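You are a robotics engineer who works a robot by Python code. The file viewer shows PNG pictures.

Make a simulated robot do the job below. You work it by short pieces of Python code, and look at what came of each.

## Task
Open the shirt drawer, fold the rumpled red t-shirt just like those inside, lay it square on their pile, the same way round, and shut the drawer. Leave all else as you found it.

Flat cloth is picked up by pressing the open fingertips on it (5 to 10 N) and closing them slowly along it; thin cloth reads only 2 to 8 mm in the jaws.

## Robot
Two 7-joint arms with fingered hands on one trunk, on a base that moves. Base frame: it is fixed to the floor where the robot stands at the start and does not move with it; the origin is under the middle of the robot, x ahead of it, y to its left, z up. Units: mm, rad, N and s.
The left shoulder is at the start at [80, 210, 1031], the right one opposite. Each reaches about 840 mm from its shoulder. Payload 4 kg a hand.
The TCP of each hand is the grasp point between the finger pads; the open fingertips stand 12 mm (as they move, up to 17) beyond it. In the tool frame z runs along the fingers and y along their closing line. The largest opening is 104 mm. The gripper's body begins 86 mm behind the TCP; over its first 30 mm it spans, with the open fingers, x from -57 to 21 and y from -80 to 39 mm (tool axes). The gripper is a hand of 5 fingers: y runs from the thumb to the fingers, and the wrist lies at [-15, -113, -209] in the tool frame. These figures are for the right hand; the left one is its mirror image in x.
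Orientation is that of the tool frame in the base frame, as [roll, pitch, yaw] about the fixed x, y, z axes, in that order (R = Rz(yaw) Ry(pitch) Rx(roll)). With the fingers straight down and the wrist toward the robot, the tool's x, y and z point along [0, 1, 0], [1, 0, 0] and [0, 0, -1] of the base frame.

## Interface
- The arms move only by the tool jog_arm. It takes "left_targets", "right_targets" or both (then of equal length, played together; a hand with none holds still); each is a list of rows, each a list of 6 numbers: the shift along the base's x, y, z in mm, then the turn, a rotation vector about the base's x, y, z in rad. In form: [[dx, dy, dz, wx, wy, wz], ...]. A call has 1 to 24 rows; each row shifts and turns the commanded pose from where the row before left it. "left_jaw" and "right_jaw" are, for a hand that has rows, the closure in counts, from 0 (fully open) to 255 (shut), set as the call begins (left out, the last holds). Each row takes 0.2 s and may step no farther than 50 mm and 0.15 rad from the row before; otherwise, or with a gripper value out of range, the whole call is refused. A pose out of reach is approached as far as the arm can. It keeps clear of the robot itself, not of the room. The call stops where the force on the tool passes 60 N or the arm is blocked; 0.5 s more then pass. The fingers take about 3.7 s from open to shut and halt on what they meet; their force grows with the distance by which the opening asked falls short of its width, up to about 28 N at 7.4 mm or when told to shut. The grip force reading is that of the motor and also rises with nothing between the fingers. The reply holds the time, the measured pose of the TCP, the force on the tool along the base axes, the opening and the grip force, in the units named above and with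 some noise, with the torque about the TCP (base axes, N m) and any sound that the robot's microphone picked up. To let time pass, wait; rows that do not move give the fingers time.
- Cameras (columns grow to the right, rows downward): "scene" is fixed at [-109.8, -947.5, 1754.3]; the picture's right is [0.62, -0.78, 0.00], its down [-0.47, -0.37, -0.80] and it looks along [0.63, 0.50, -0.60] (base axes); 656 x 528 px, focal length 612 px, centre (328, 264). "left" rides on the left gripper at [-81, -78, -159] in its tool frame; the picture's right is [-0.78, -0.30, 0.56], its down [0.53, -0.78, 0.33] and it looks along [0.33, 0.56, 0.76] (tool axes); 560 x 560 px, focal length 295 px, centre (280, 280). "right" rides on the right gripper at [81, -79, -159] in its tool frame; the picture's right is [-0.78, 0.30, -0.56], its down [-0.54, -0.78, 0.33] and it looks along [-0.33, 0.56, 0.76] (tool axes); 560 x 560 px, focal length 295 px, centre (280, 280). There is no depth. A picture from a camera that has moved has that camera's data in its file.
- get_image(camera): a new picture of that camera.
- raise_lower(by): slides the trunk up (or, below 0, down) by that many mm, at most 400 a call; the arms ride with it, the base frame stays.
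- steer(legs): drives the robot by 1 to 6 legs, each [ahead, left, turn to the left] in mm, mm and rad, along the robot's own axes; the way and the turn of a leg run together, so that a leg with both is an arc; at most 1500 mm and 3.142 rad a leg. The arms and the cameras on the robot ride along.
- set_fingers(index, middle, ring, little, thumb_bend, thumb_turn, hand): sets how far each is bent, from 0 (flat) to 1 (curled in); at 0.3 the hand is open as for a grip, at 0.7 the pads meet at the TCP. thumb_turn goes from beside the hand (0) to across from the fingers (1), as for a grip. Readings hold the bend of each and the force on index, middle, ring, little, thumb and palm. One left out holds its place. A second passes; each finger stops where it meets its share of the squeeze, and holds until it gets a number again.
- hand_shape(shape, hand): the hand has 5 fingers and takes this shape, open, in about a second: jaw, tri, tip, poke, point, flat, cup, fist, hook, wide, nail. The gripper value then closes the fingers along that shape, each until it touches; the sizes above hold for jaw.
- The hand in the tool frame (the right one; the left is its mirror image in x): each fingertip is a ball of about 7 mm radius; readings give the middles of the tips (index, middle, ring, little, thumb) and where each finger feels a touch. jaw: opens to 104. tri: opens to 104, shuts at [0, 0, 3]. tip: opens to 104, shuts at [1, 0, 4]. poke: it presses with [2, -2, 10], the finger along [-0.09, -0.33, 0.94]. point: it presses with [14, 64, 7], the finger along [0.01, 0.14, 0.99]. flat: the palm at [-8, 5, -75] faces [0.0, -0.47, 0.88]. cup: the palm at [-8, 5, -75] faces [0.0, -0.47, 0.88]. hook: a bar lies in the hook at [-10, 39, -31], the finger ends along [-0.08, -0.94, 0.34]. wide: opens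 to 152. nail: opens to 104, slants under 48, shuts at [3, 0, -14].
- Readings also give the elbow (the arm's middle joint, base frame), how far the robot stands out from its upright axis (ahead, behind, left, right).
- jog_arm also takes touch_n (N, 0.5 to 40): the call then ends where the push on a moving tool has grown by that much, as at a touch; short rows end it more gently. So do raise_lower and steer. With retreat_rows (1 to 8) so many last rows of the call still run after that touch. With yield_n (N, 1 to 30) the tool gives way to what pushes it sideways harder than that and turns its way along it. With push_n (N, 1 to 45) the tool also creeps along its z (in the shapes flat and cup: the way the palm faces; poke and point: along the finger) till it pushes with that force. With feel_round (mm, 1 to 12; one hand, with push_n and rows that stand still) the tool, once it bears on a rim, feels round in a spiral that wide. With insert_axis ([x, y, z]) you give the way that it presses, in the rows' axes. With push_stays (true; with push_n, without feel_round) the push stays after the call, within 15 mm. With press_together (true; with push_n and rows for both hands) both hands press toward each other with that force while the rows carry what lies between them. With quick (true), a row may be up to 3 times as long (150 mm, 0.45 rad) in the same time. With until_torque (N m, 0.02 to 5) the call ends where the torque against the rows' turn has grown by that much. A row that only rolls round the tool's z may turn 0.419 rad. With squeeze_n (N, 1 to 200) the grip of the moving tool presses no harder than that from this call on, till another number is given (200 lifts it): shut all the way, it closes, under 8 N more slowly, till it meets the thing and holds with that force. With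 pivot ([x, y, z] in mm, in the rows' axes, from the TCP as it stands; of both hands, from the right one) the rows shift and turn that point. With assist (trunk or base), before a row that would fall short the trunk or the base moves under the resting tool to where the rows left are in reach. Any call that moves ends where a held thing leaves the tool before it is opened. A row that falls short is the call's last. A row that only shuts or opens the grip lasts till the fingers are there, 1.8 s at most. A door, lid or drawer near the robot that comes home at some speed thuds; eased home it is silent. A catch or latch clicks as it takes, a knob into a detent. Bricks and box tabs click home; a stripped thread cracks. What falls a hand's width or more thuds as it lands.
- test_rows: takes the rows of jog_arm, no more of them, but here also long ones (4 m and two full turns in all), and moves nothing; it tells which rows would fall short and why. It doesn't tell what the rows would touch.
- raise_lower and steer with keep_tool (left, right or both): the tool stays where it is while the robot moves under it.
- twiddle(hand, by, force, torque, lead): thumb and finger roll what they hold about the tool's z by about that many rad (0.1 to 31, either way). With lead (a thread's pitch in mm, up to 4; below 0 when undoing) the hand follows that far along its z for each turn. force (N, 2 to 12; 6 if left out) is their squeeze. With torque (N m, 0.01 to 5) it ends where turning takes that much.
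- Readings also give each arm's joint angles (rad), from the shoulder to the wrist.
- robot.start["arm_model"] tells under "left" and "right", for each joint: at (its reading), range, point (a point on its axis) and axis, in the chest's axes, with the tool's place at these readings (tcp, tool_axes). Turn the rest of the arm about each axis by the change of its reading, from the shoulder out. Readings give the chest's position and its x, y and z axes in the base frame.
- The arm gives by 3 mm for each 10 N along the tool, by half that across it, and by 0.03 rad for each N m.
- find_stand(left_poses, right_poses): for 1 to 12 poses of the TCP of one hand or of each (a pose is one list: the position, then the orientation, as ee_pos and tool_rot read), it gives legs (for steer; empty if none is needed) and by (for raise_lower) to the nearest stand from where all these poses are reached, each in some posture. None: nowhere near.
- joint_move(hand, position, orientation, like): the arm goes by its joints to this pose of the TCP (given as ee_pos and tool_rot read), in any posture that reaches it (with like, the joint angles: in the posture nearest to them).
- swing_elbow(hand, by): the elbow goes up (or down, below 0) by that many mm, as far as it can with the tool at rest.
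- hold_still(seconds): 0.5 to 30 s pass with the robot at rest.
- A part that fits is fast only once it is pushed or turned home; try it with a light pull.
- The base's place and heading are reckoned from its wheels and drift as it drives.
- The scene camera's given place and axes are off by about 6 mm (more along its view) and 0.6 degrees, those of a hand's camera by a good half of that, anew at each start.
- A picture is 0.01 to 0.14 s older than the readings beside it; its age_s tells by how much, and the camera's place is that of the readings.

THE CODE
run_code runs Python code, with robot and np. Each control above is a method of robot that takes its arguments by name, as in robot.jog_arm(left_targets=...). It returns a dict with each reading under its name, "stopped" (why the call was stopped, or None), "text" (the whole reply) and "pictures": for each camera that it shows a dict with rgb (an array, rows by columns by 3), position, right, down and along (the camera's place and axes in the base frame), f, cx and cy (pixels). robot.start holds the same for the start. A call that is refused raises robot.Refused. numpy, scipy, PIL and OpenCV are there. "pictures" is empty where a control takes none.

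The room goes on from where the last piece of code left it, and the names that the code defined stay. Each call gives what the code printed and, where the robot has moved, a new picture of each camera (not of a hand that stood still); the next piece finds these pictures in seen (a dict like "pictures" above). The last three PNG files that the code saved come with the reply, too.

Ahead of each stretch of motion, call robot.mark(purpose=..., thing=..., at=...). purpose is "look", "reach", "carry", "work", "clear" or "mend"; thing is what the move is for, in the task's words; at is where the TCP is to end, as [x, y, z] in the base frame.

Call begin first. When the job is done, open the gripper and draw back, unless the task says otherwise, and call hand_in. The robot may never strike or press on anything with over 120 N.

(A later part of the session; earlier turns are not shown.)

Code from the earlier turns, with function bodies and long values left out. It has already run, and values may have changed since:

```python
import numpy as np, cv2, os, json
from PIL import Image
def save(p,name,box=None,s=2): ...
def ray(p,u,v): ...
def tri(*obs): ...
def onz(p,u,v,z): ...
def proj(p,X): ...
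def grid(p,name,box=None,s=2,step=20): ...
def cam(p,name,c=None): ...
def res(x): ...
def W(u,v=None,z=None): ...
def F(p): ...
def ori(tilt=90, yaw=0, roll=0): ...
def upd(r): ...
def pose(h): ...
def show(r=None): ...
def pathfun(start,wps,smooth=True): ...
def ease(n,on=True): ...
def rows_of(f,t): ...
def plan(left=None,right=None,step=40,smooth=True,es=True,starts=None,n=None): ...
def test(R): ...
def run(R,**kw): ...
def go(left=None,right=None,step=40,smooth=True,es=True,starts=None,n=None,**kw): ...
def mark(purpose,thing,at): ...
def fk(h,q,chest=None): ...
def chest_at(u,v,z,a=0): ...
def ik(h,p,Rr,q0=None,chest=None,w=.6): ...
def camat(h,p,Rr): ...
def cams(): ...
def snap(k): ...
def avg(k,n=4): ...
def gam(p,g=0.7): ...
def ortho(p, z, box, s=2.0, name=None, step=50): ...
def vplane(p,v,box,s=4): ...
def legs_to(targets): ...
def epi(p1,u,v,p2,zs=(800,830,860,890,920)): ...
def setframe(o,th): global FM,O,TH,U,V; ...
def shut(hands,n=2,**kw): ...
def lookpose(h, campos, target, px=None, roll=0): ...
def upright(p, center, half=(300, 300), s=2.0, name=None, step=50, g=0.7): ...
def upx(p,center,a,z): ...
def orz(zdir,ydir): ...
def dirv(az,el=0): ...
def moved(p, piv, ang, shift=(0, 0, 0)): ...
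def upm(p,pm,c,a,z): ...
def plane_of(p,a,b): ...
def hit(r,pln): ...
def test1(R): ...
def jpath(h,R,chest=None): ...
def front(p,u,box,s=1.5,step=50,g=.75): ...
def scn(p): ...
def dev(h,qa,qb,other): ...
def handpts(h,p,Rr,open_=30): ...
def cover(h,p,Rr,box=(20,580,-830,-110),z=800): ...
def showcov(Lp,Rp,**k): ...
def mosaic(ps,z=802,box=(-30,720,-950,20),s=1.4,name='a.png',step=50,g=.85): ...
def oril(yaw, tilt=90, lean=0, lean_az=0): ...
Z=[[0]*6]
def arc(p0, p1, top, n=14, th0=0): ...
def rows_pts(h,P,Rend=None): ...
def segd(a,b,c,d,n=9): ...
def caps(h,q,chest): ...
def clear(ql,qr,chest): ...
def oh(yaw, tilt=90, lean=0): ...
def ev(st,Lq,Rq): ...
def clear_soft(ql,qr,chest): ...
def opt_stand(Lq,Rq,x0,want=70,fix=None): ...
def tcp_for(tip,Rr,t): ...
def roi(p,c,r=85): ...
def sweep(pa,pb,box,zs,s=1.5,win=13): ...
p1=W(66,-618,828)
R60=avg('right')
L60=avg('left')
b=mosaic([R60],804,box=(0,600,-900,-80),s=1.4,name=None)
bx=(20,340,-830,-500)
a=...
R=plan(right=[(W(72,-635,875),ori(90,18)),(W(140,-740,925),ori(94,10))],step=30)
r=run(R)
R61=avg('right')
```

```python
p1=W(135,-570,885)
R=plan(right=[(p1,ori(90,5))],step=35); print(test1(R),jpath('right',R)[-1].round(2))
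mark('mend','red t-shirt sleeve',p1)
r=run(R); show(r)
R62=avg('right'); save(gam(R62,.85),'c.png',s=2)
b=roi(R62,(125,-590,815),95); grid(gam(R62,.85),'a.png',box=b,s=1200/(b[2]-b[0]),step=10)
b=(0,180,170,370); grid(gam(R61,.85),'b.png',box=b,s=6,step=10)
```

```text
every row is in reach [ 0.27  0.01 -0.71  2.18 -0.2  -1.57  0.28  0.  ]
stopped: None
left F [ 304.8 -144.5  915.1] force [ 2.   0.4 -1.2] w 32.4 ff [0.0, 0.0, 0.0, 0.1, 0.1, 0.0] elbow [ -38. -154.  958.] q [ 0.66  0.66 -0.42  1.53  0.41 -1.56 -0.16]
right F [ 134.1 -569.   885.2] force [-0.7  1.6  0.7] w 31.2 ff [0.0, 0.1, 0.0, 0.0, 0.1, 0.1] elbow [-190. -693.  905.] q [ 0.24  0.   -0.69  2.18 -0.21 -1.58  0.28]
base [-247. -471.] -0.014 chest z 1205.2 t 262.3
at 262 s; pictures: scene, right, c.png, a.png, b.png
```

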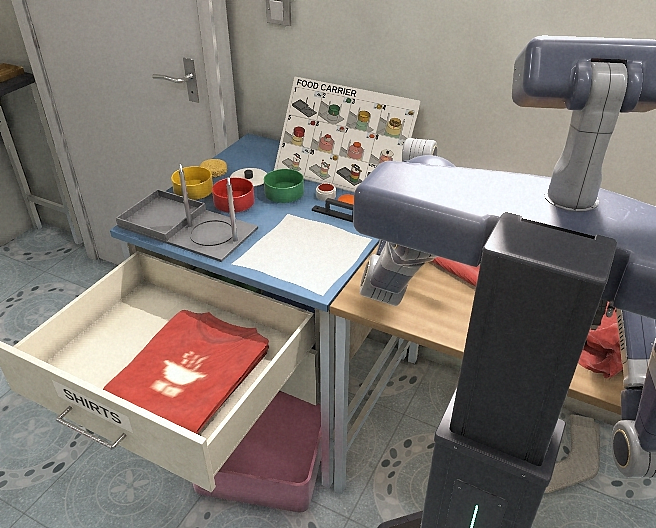

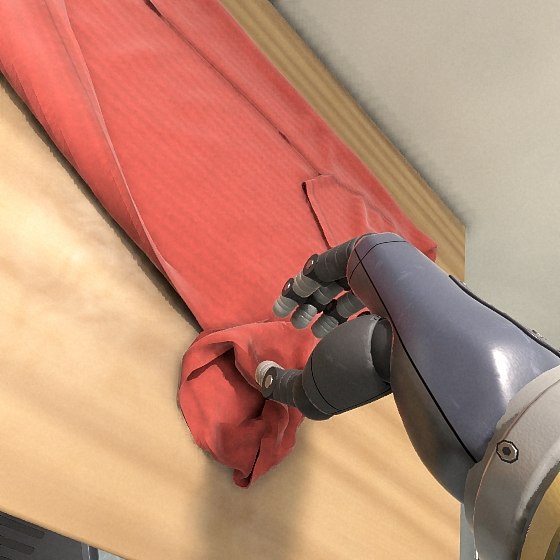

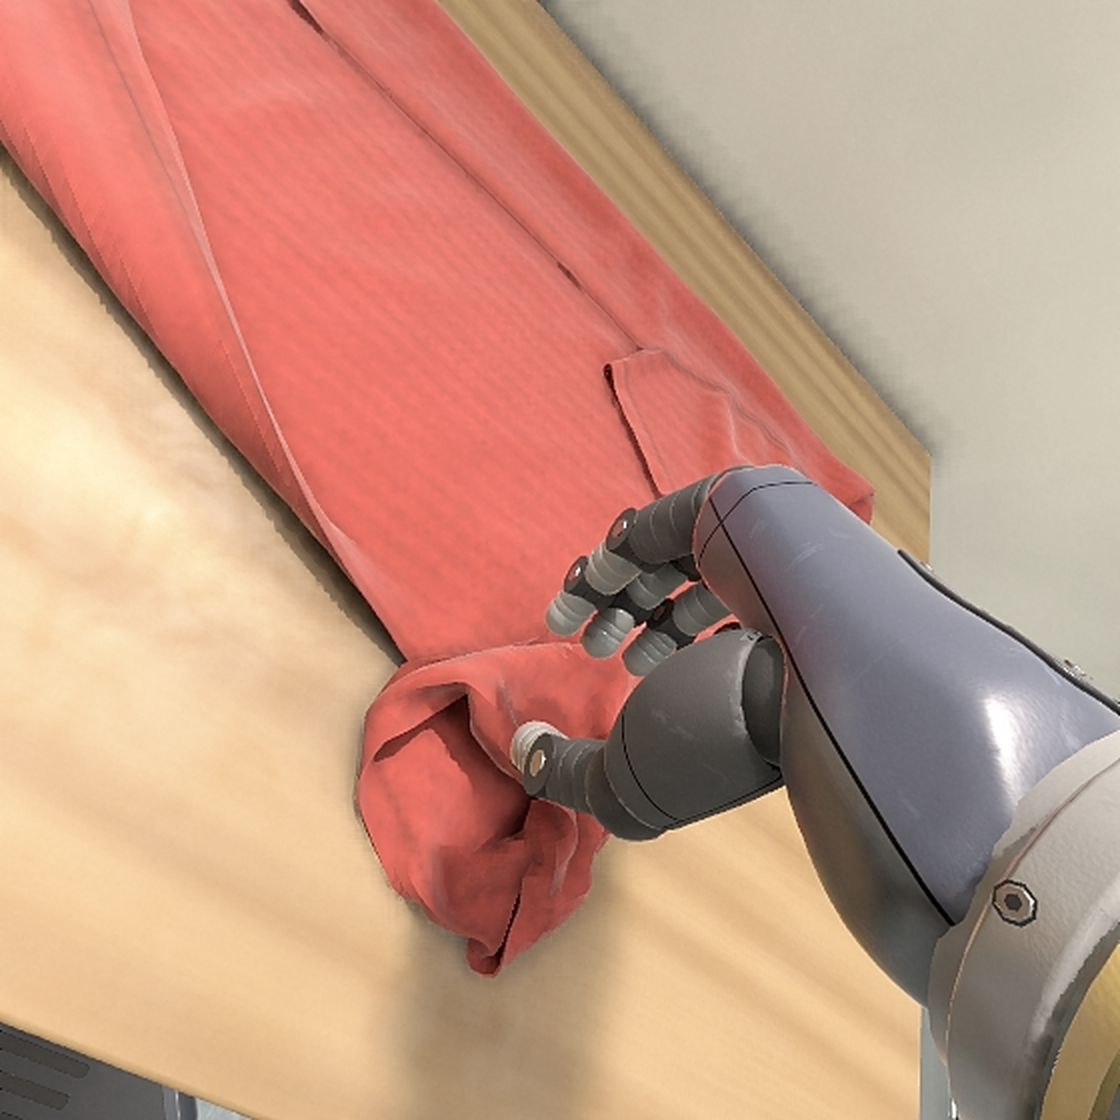

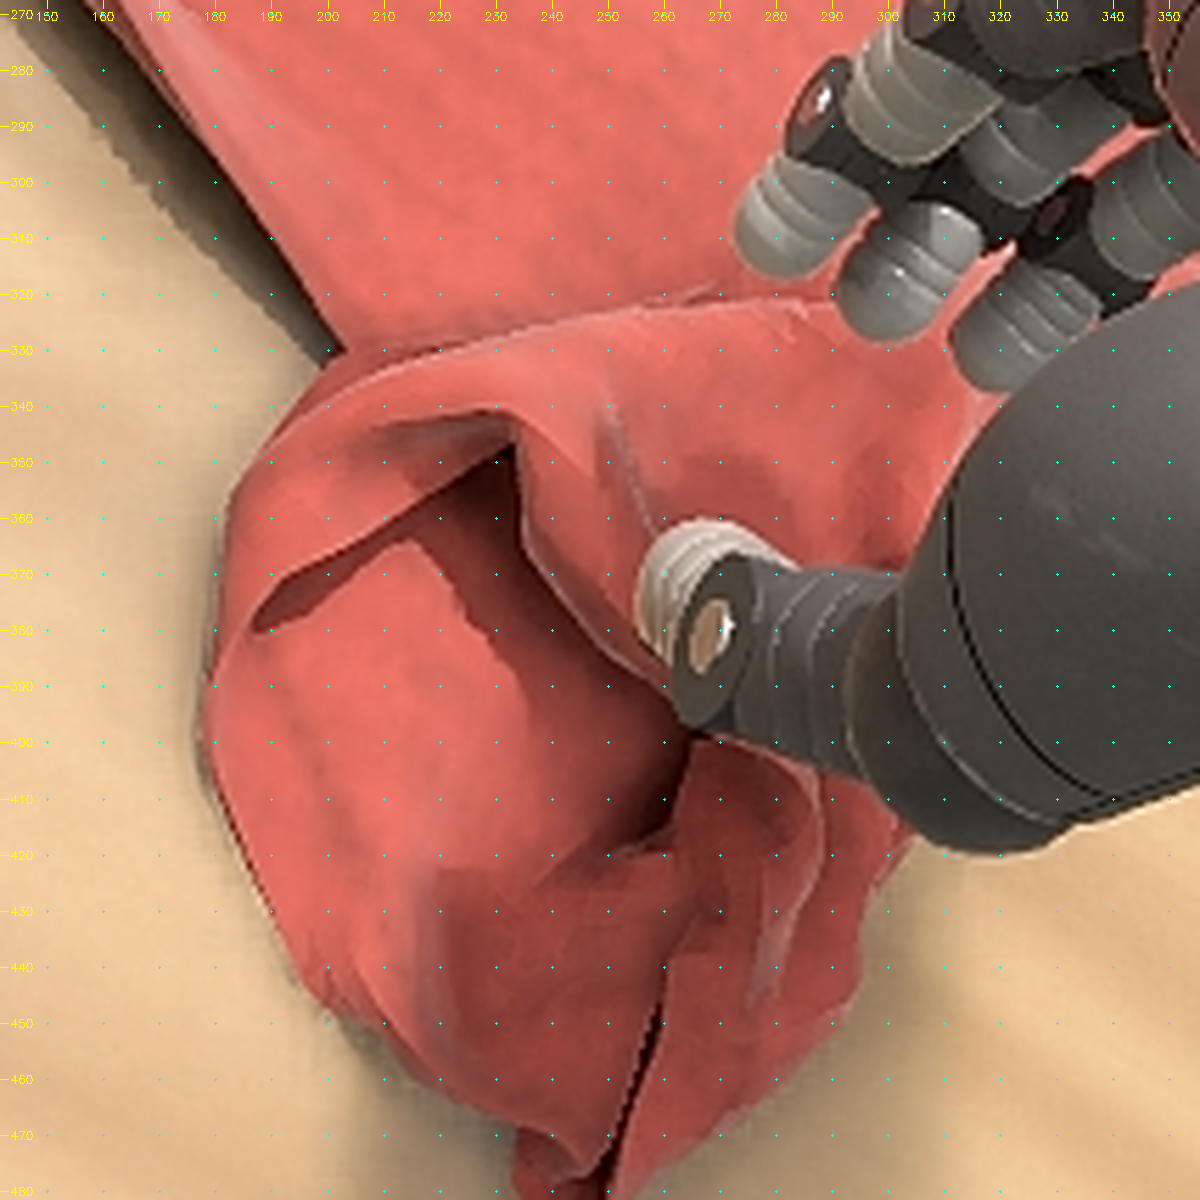

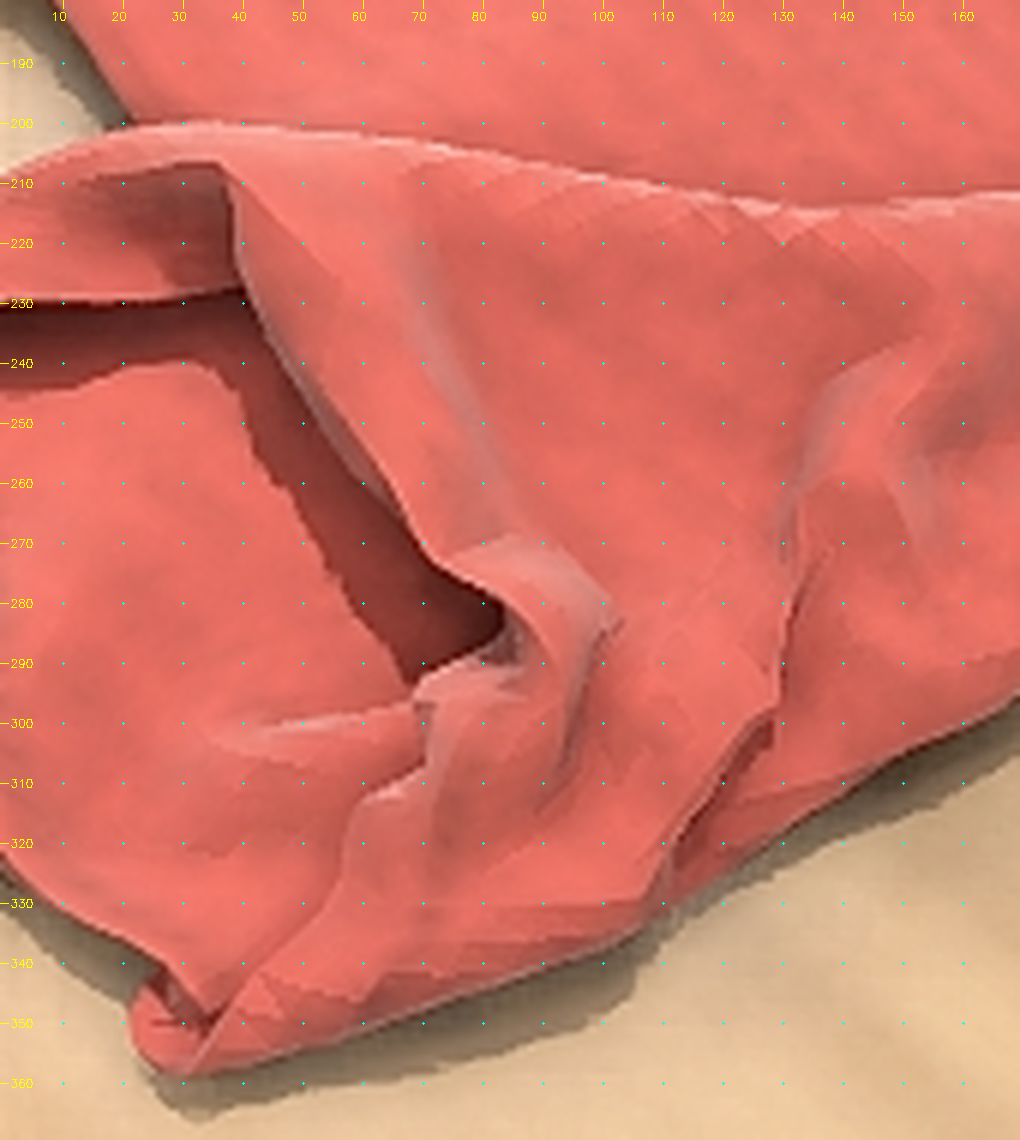

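```python
R62b=avg('right',12)
def enh(im,sig=14,k=4):
    g=im[...,:3].astype(np.float32).mean(-1); d=g-cv2.GaussianBlur(g,(0,0),sig)
    return np.clip(128+k*d+.3*(g-128),0,255).astype(np.uint8)
box=(30,340,-830,-490)
a=ortho(R61,818,box,3.6,None,0); Image.fromarray(np.hstack([enh(a,12,7)])).save('a.png')
ortho(gam(R61,.85),818,box,3.6,'b.png',50)
for nm,a,b in [('peak',(232,341),(36,207)),('kink',(236,366),(44,235)),('old pinch',(241,484),(25,352)),('arch',(287,408),(101,282)),('inner',(262,418),(69,295))]:
    x,e=tri((R62,*a),(R61,*b)); print(nm,F(x).round(),e)
```

```text
peak [ 134. -556.  832.] [0.1, 0.1]
kink [ 124. -572.  823.] [0.6, 0.6]
old pinch [  56. -624.  808.] [0.3, 0.3]
arch [ 118. -626.  830.] [2.9, 2.9]
inner [ 102. -615.  816.] [0.3, 0.3]
at 262 s; pictures: a.png, b.png
```

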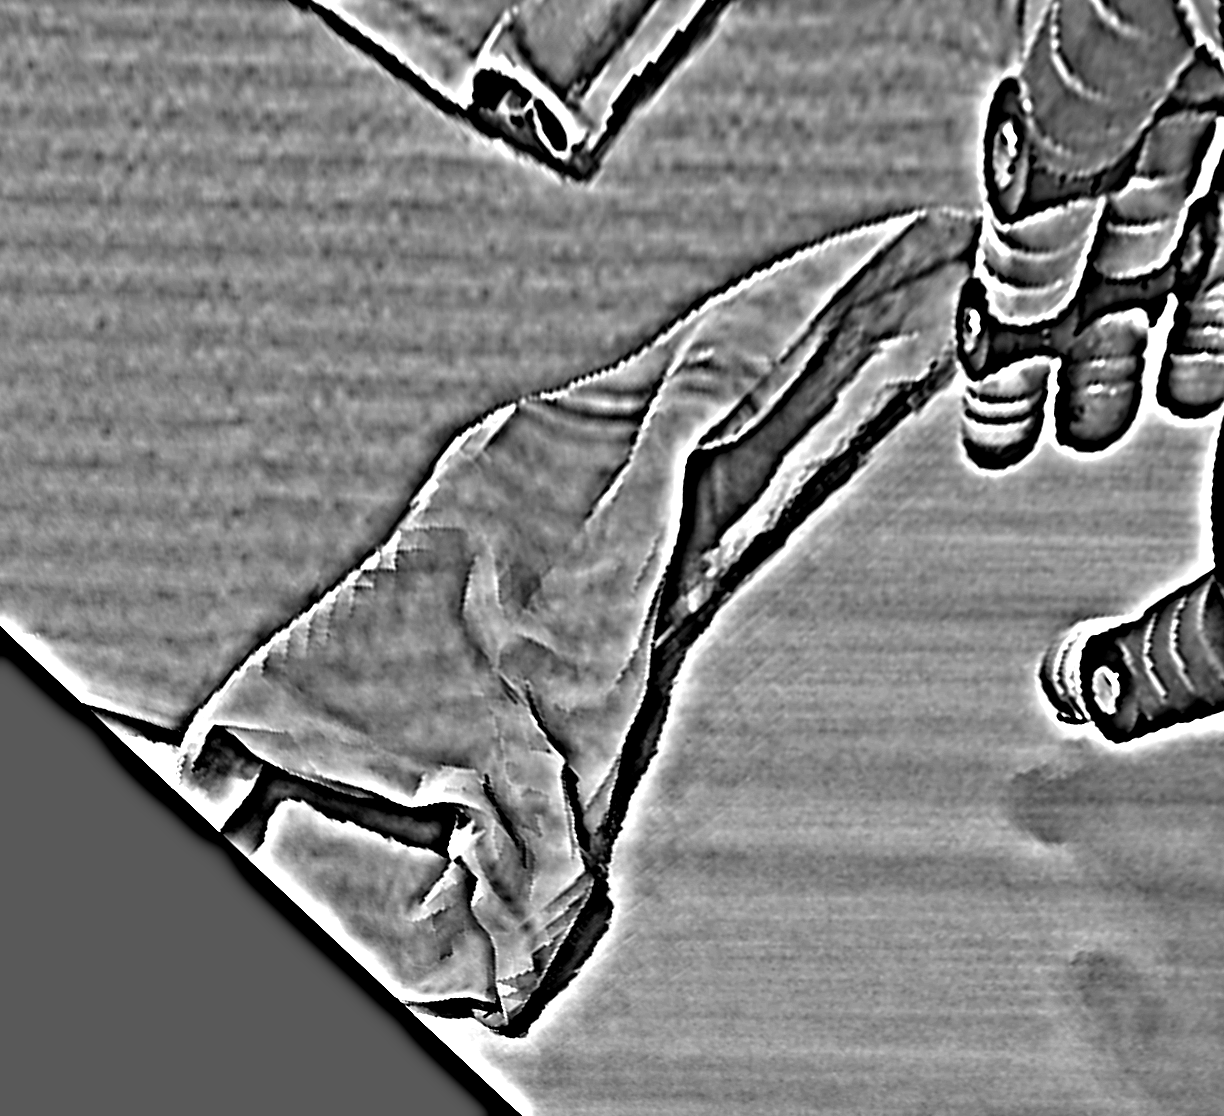

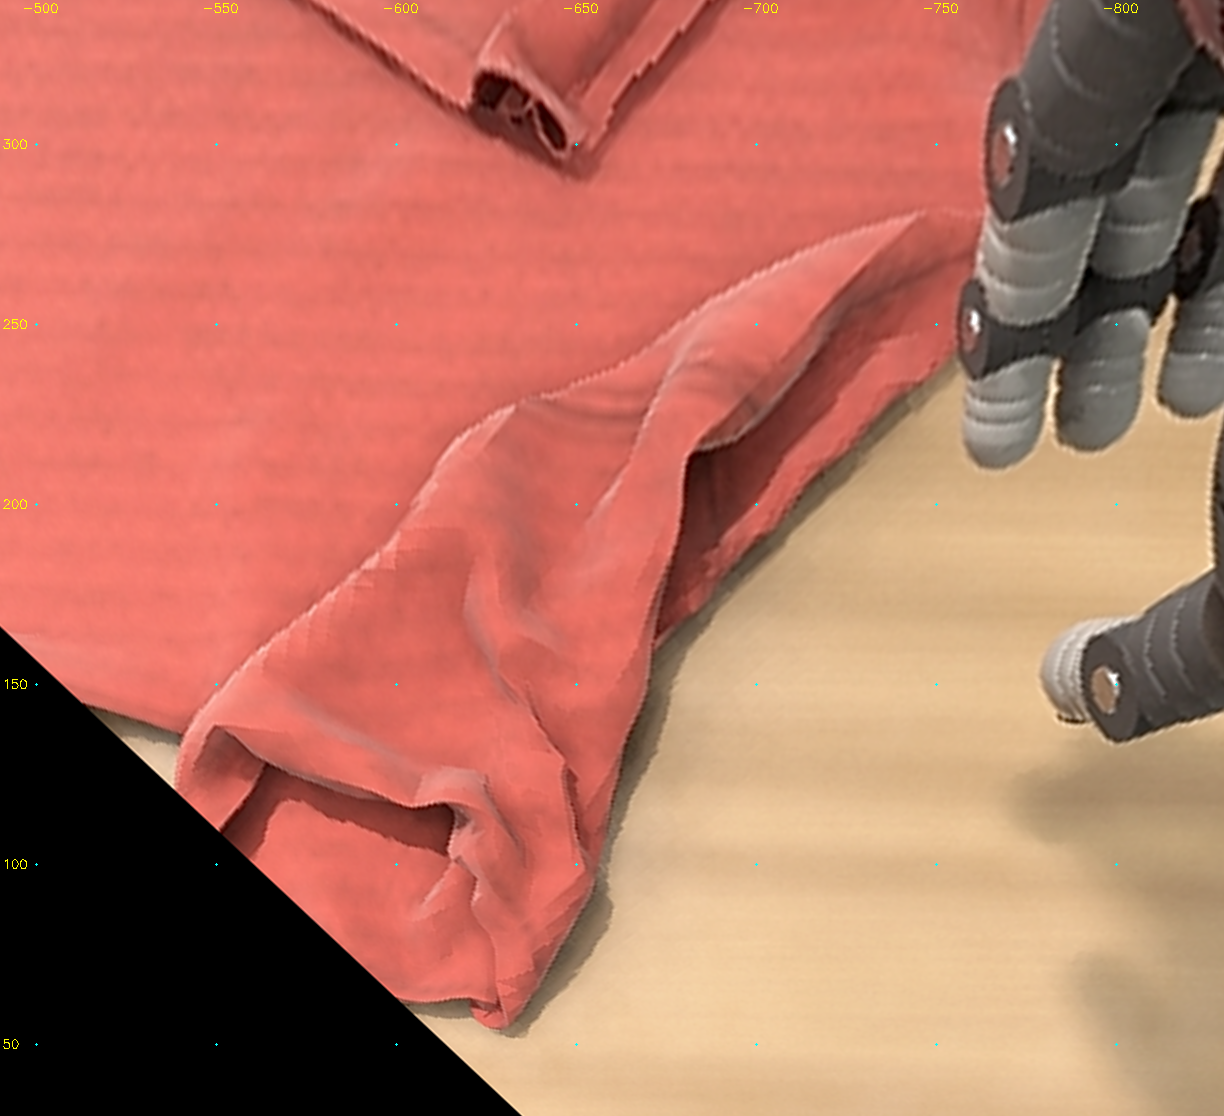

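```python
Rs=ori(90,-22); p1=W(115,-620,827)
R=plan(right=[(W(117,-615,858),ori(90,-18)),(p1,Rs)],step=22); print(test1(R),jpath('right',R)[-1].round(2))
mark('mend','red t-shirt sleeve',p1)
r=run(R); show(r)
R63=avg('right'); save(gam(R63,.85),'a.png',box=(140,220,420,500),s=4)
```

```text
every row is in reach [ 0.26 -0.24 -0.64  2.11 -0.55 -1.4   0.65  0.  ]
stopped: None
left F [ 304.7 -144.4  915. ] force [ 1.5  0.4 -0.8] w 32.4 ff [0.0, 0.1, 0.0, 0.0, 0.0, 0.0] elbow [ -38. -154.  959.] q [ 0.66  0.66 -0.42  1.53  0.41 -1.56 -0.16]
right F [ 115.8 -619.5  826.8] force [1.1 3.5 0.5] w 31.2 ff [0.0, 0.1, 0.0, 0.0, 0.0, 0.0] elbow [-264. -667.  920.] q [ 0.32 -0.26 -0.68  2.11 -0.55 -1.38  0.64]
base [-247. -471.] -0.014 chest z 1205.9 t 264.2
at 264 s; pictures: scene, right, a.png
```

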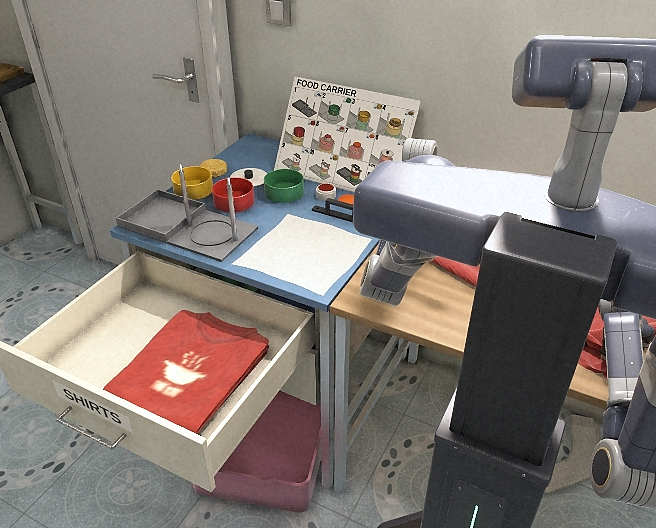

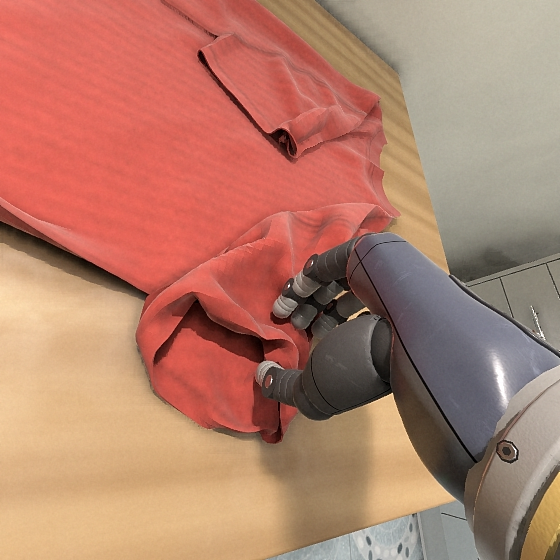

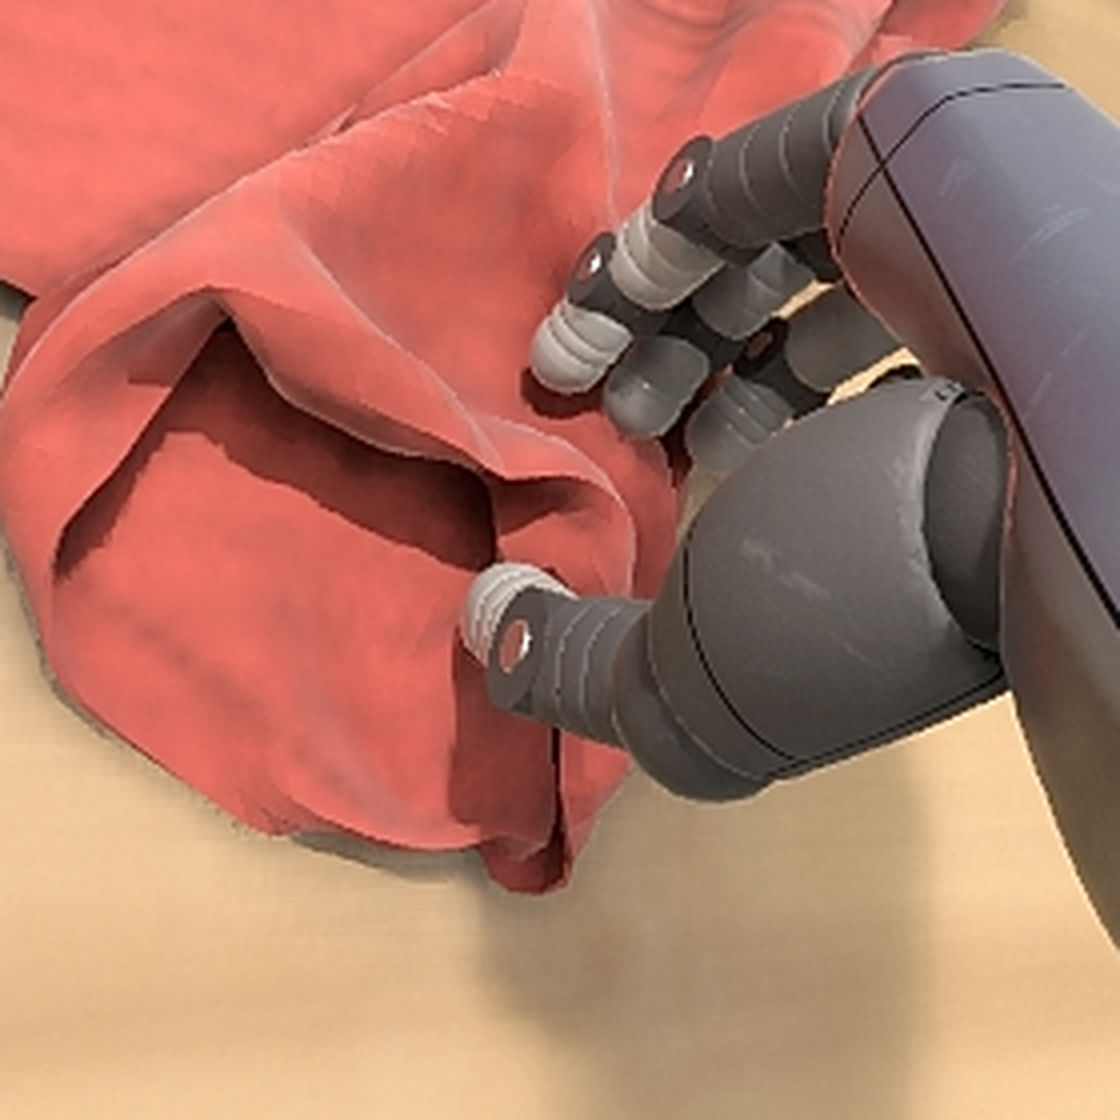

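```python
r=upd(robot.jog_arm(right_targets=Z*7,right_jaw=255))
p1=W(48,-672,850)
R=plan(right=[(W(95,-640,868),ori(94,-18)),(p1,ori(98,-10))],step=20); print(test1(R),jpath('right',R)[-1].round(2))
mark('mend','red t-shirt sleeve',p1)
r=run(R); show(r)
R64=avg('right'); save(gam(R64,.85),'a.png',s=2)
mosaic([R64],806,box=(0,600,-900,-400),s=2.2,name='b.png');
```

```text
every row is in reach [ 0.41 -0.42 -0.38  2.36 -0.18 -1.46  0.04  0.  ]
stopped: None
left F [ 304.6 -144.4  915.1] force [ 1.1  0.  -2.1] w 32.4 ff [0.0, 0.0, 0.0, 0.0, 0.0, 0.1] elbow [ -38. -154.  959.] q [ 0.66  0.66 -0.42  1.52  0.41 -1.56 -0.16]
right F [  47.6 -672.7  850.3] force [ 0.5  2.9 -0.8] w 0.0 ff [0.0, 0.0, 0.0, 0.1, 0.1, 0.0] elbow [-308. -633.  942.] q [ 0.4  -0.44 -0.38  2.37 -0.2  -1.44  0.04]
base [-247. -471.] -0.014 chest z 1205.9 t 269.5
at 270 s; pictures: scene, right, a.png, b.png
```

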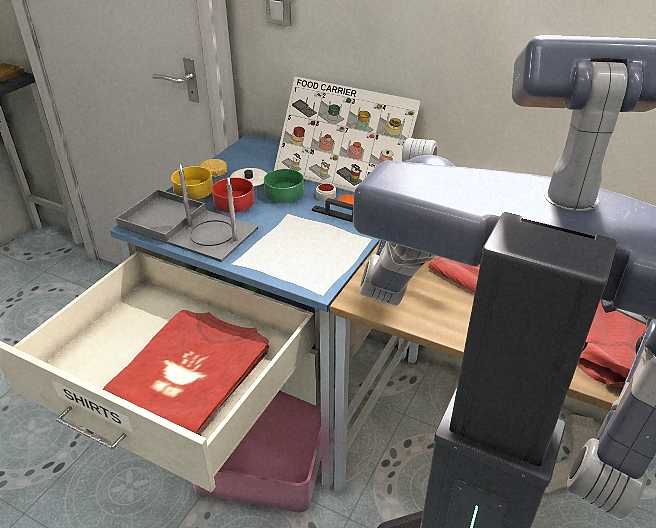

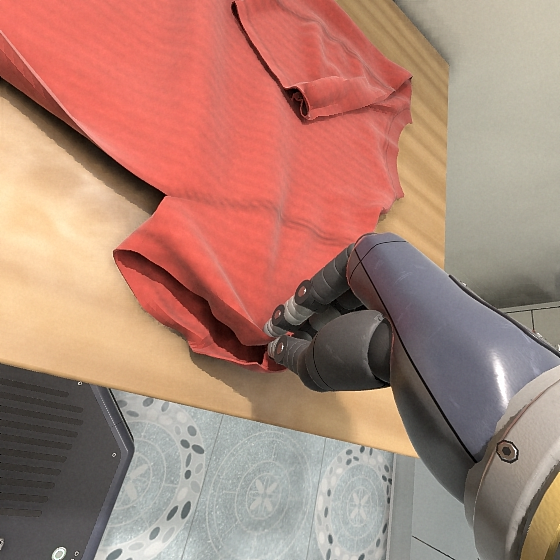

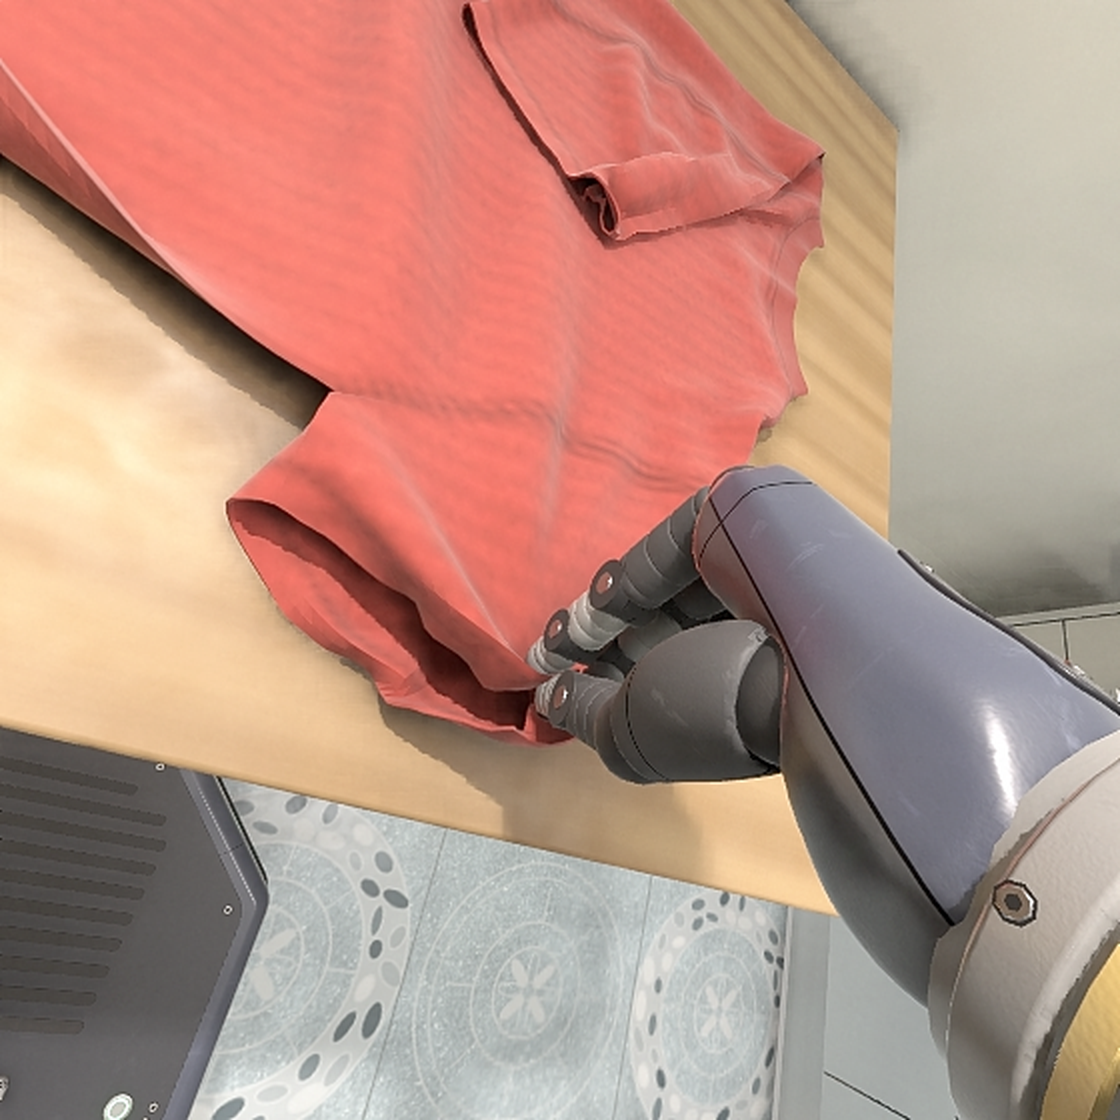

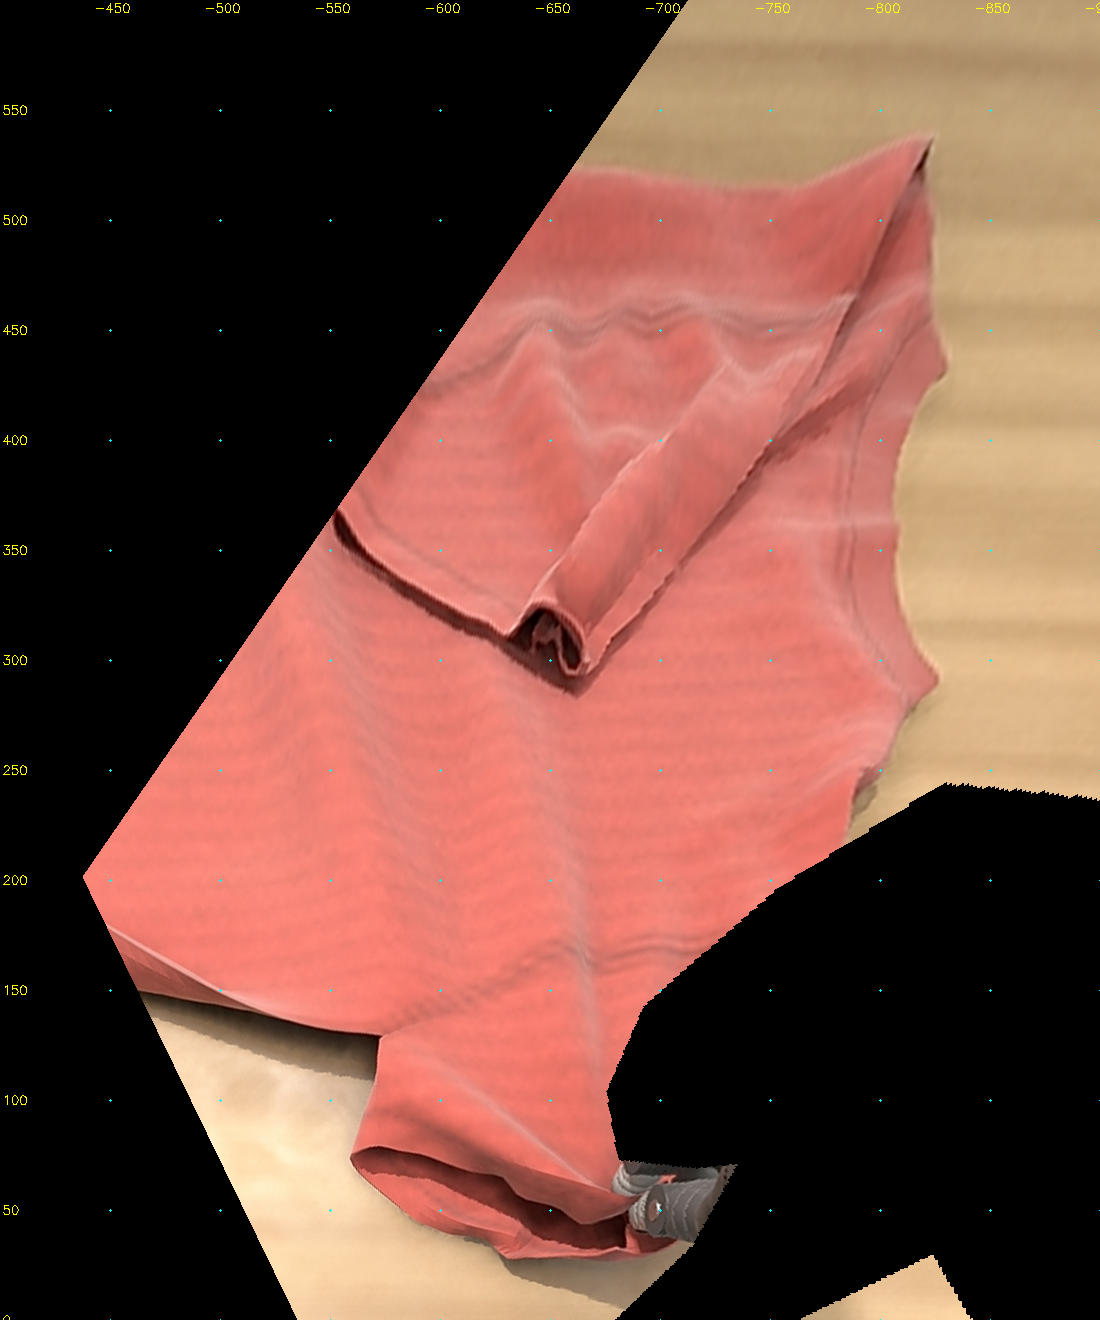

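```python
L64=avg('left'); S64=avg('scene')
mosaic([L64,R64],805,box=(0,600,-900,-80),s=1.7,name='b.png'); save(gam(L64,.85),'a.png',s=2)
save(gam(S64,.7),'c.png',box=(400,230,656,400),s=5)
```

```text
at 275 s; pictures: b.png, a.png, c.png
```

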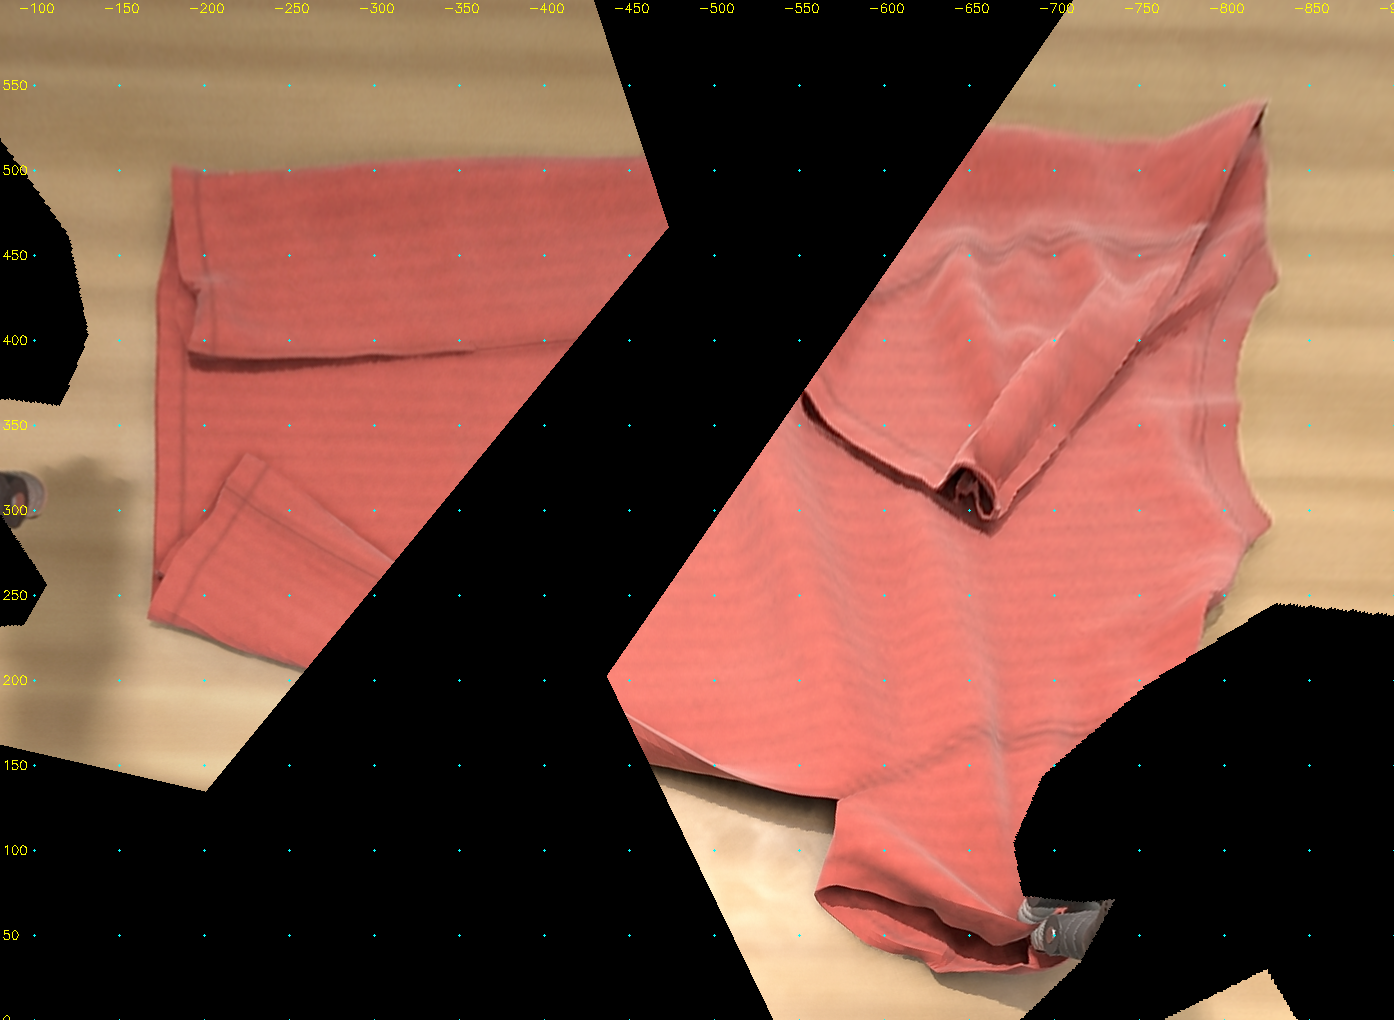

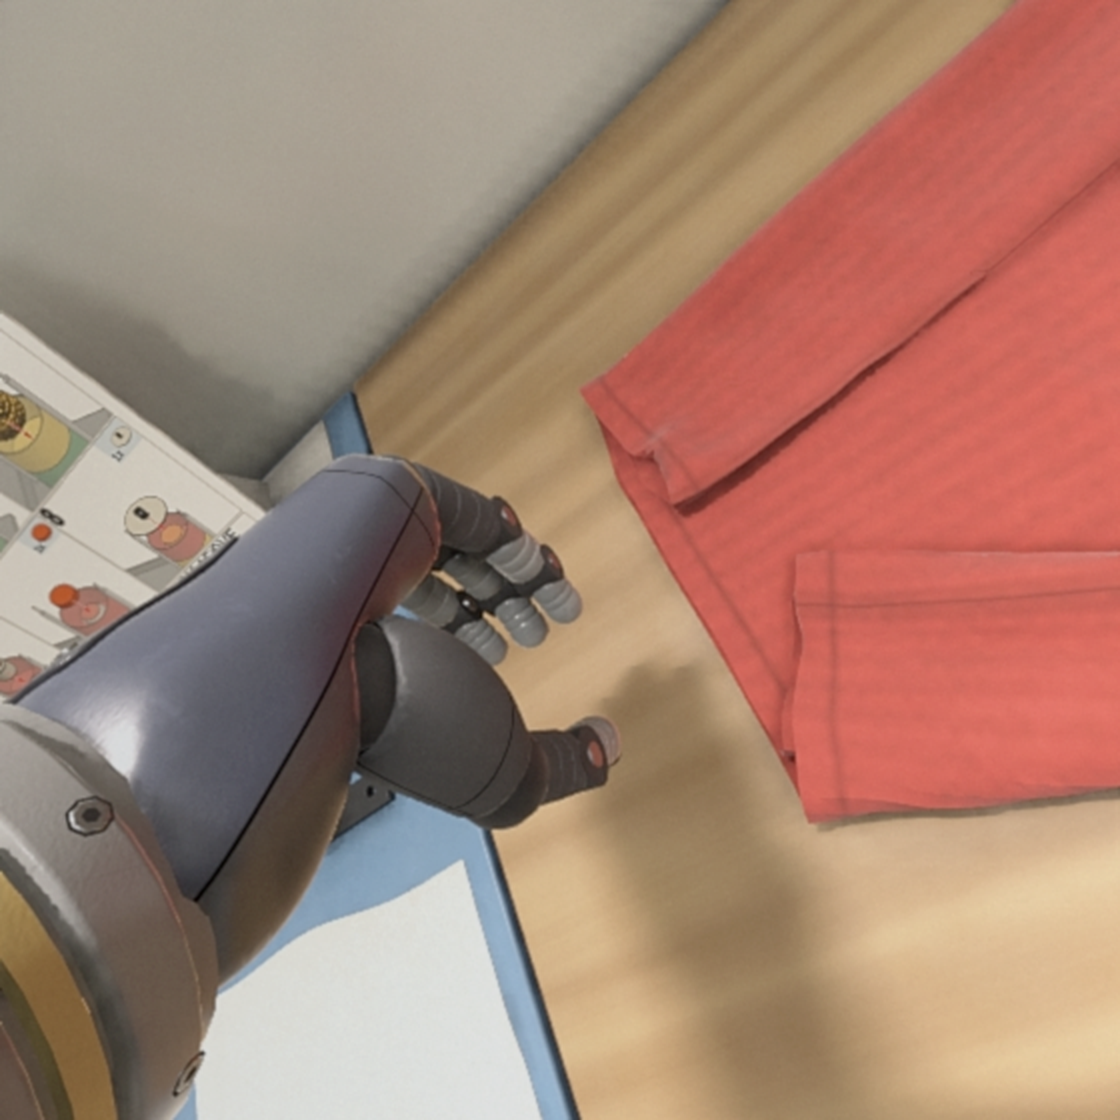

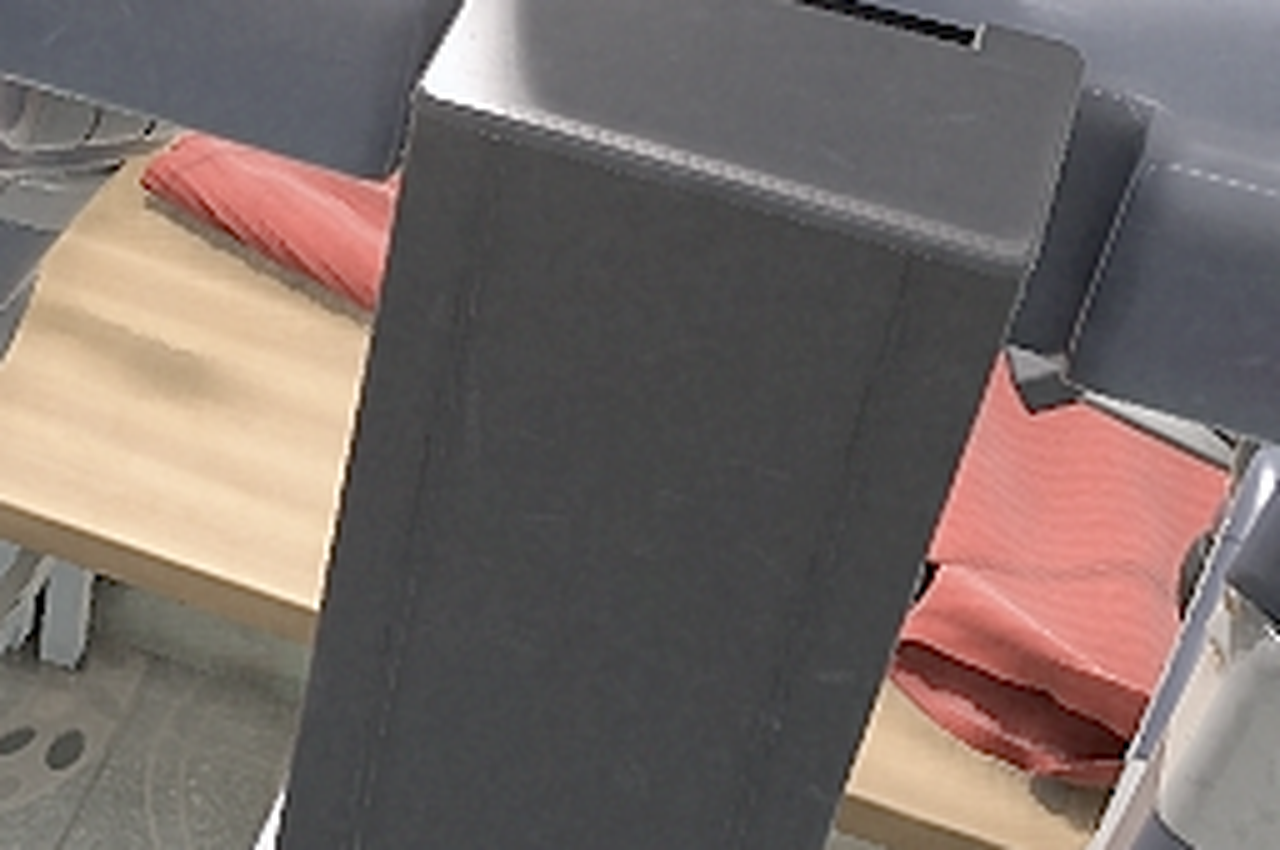

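```python
p1=W(205,-375,875)
R=plan(left=[(p1,ori(90,-20))],step=35); print(test1(R),jpath('left',R)[-1].round(2))
mark('mend','red t-shirt side edge',p1)
r=run(R,left_jaw=180); show(r)
L65=avg('left'); R65=avg('right'); save(gam(L65,.85),'a.png',s=2); save(gam(R65,.85),'c.png',s=2)
mosaic([L65],808,box=(50,550,-700,-150),s=2,name='b.png');
```

```text
every row is in reach [ 0.41  0.23 -0.69  1.95  0.16 -1.48  0.02  0.  ]
stopped: None
left F [ 205.2 -376.3  874.9] force [ 0.7  0.2 -0.9] w 30.8 ff [0.0, 0.0, 0.1, 0.0, 0.0, 0.1] elbow [-125. -234.  910.] q [ 0.38  0.22 -0.66  1.95  0.15 -1.48  0.01]
right F [  47.8 -672.9  850. ] force [ 0.4  2.2 -0.7] w 0.0 ff [0.0, 0.0, 0.0, 0.0, 0.1, 0.1] elbow [-307. -634.  942.] q [ 0.4  -0.44 -0.38  2.37 -0.2  -1.44  0.04]
base [-247. -471.] -0.014 chest z 1205.9 t 280.9
at 282 s; pictures: scene, left, a.png, c.png, b.png
```

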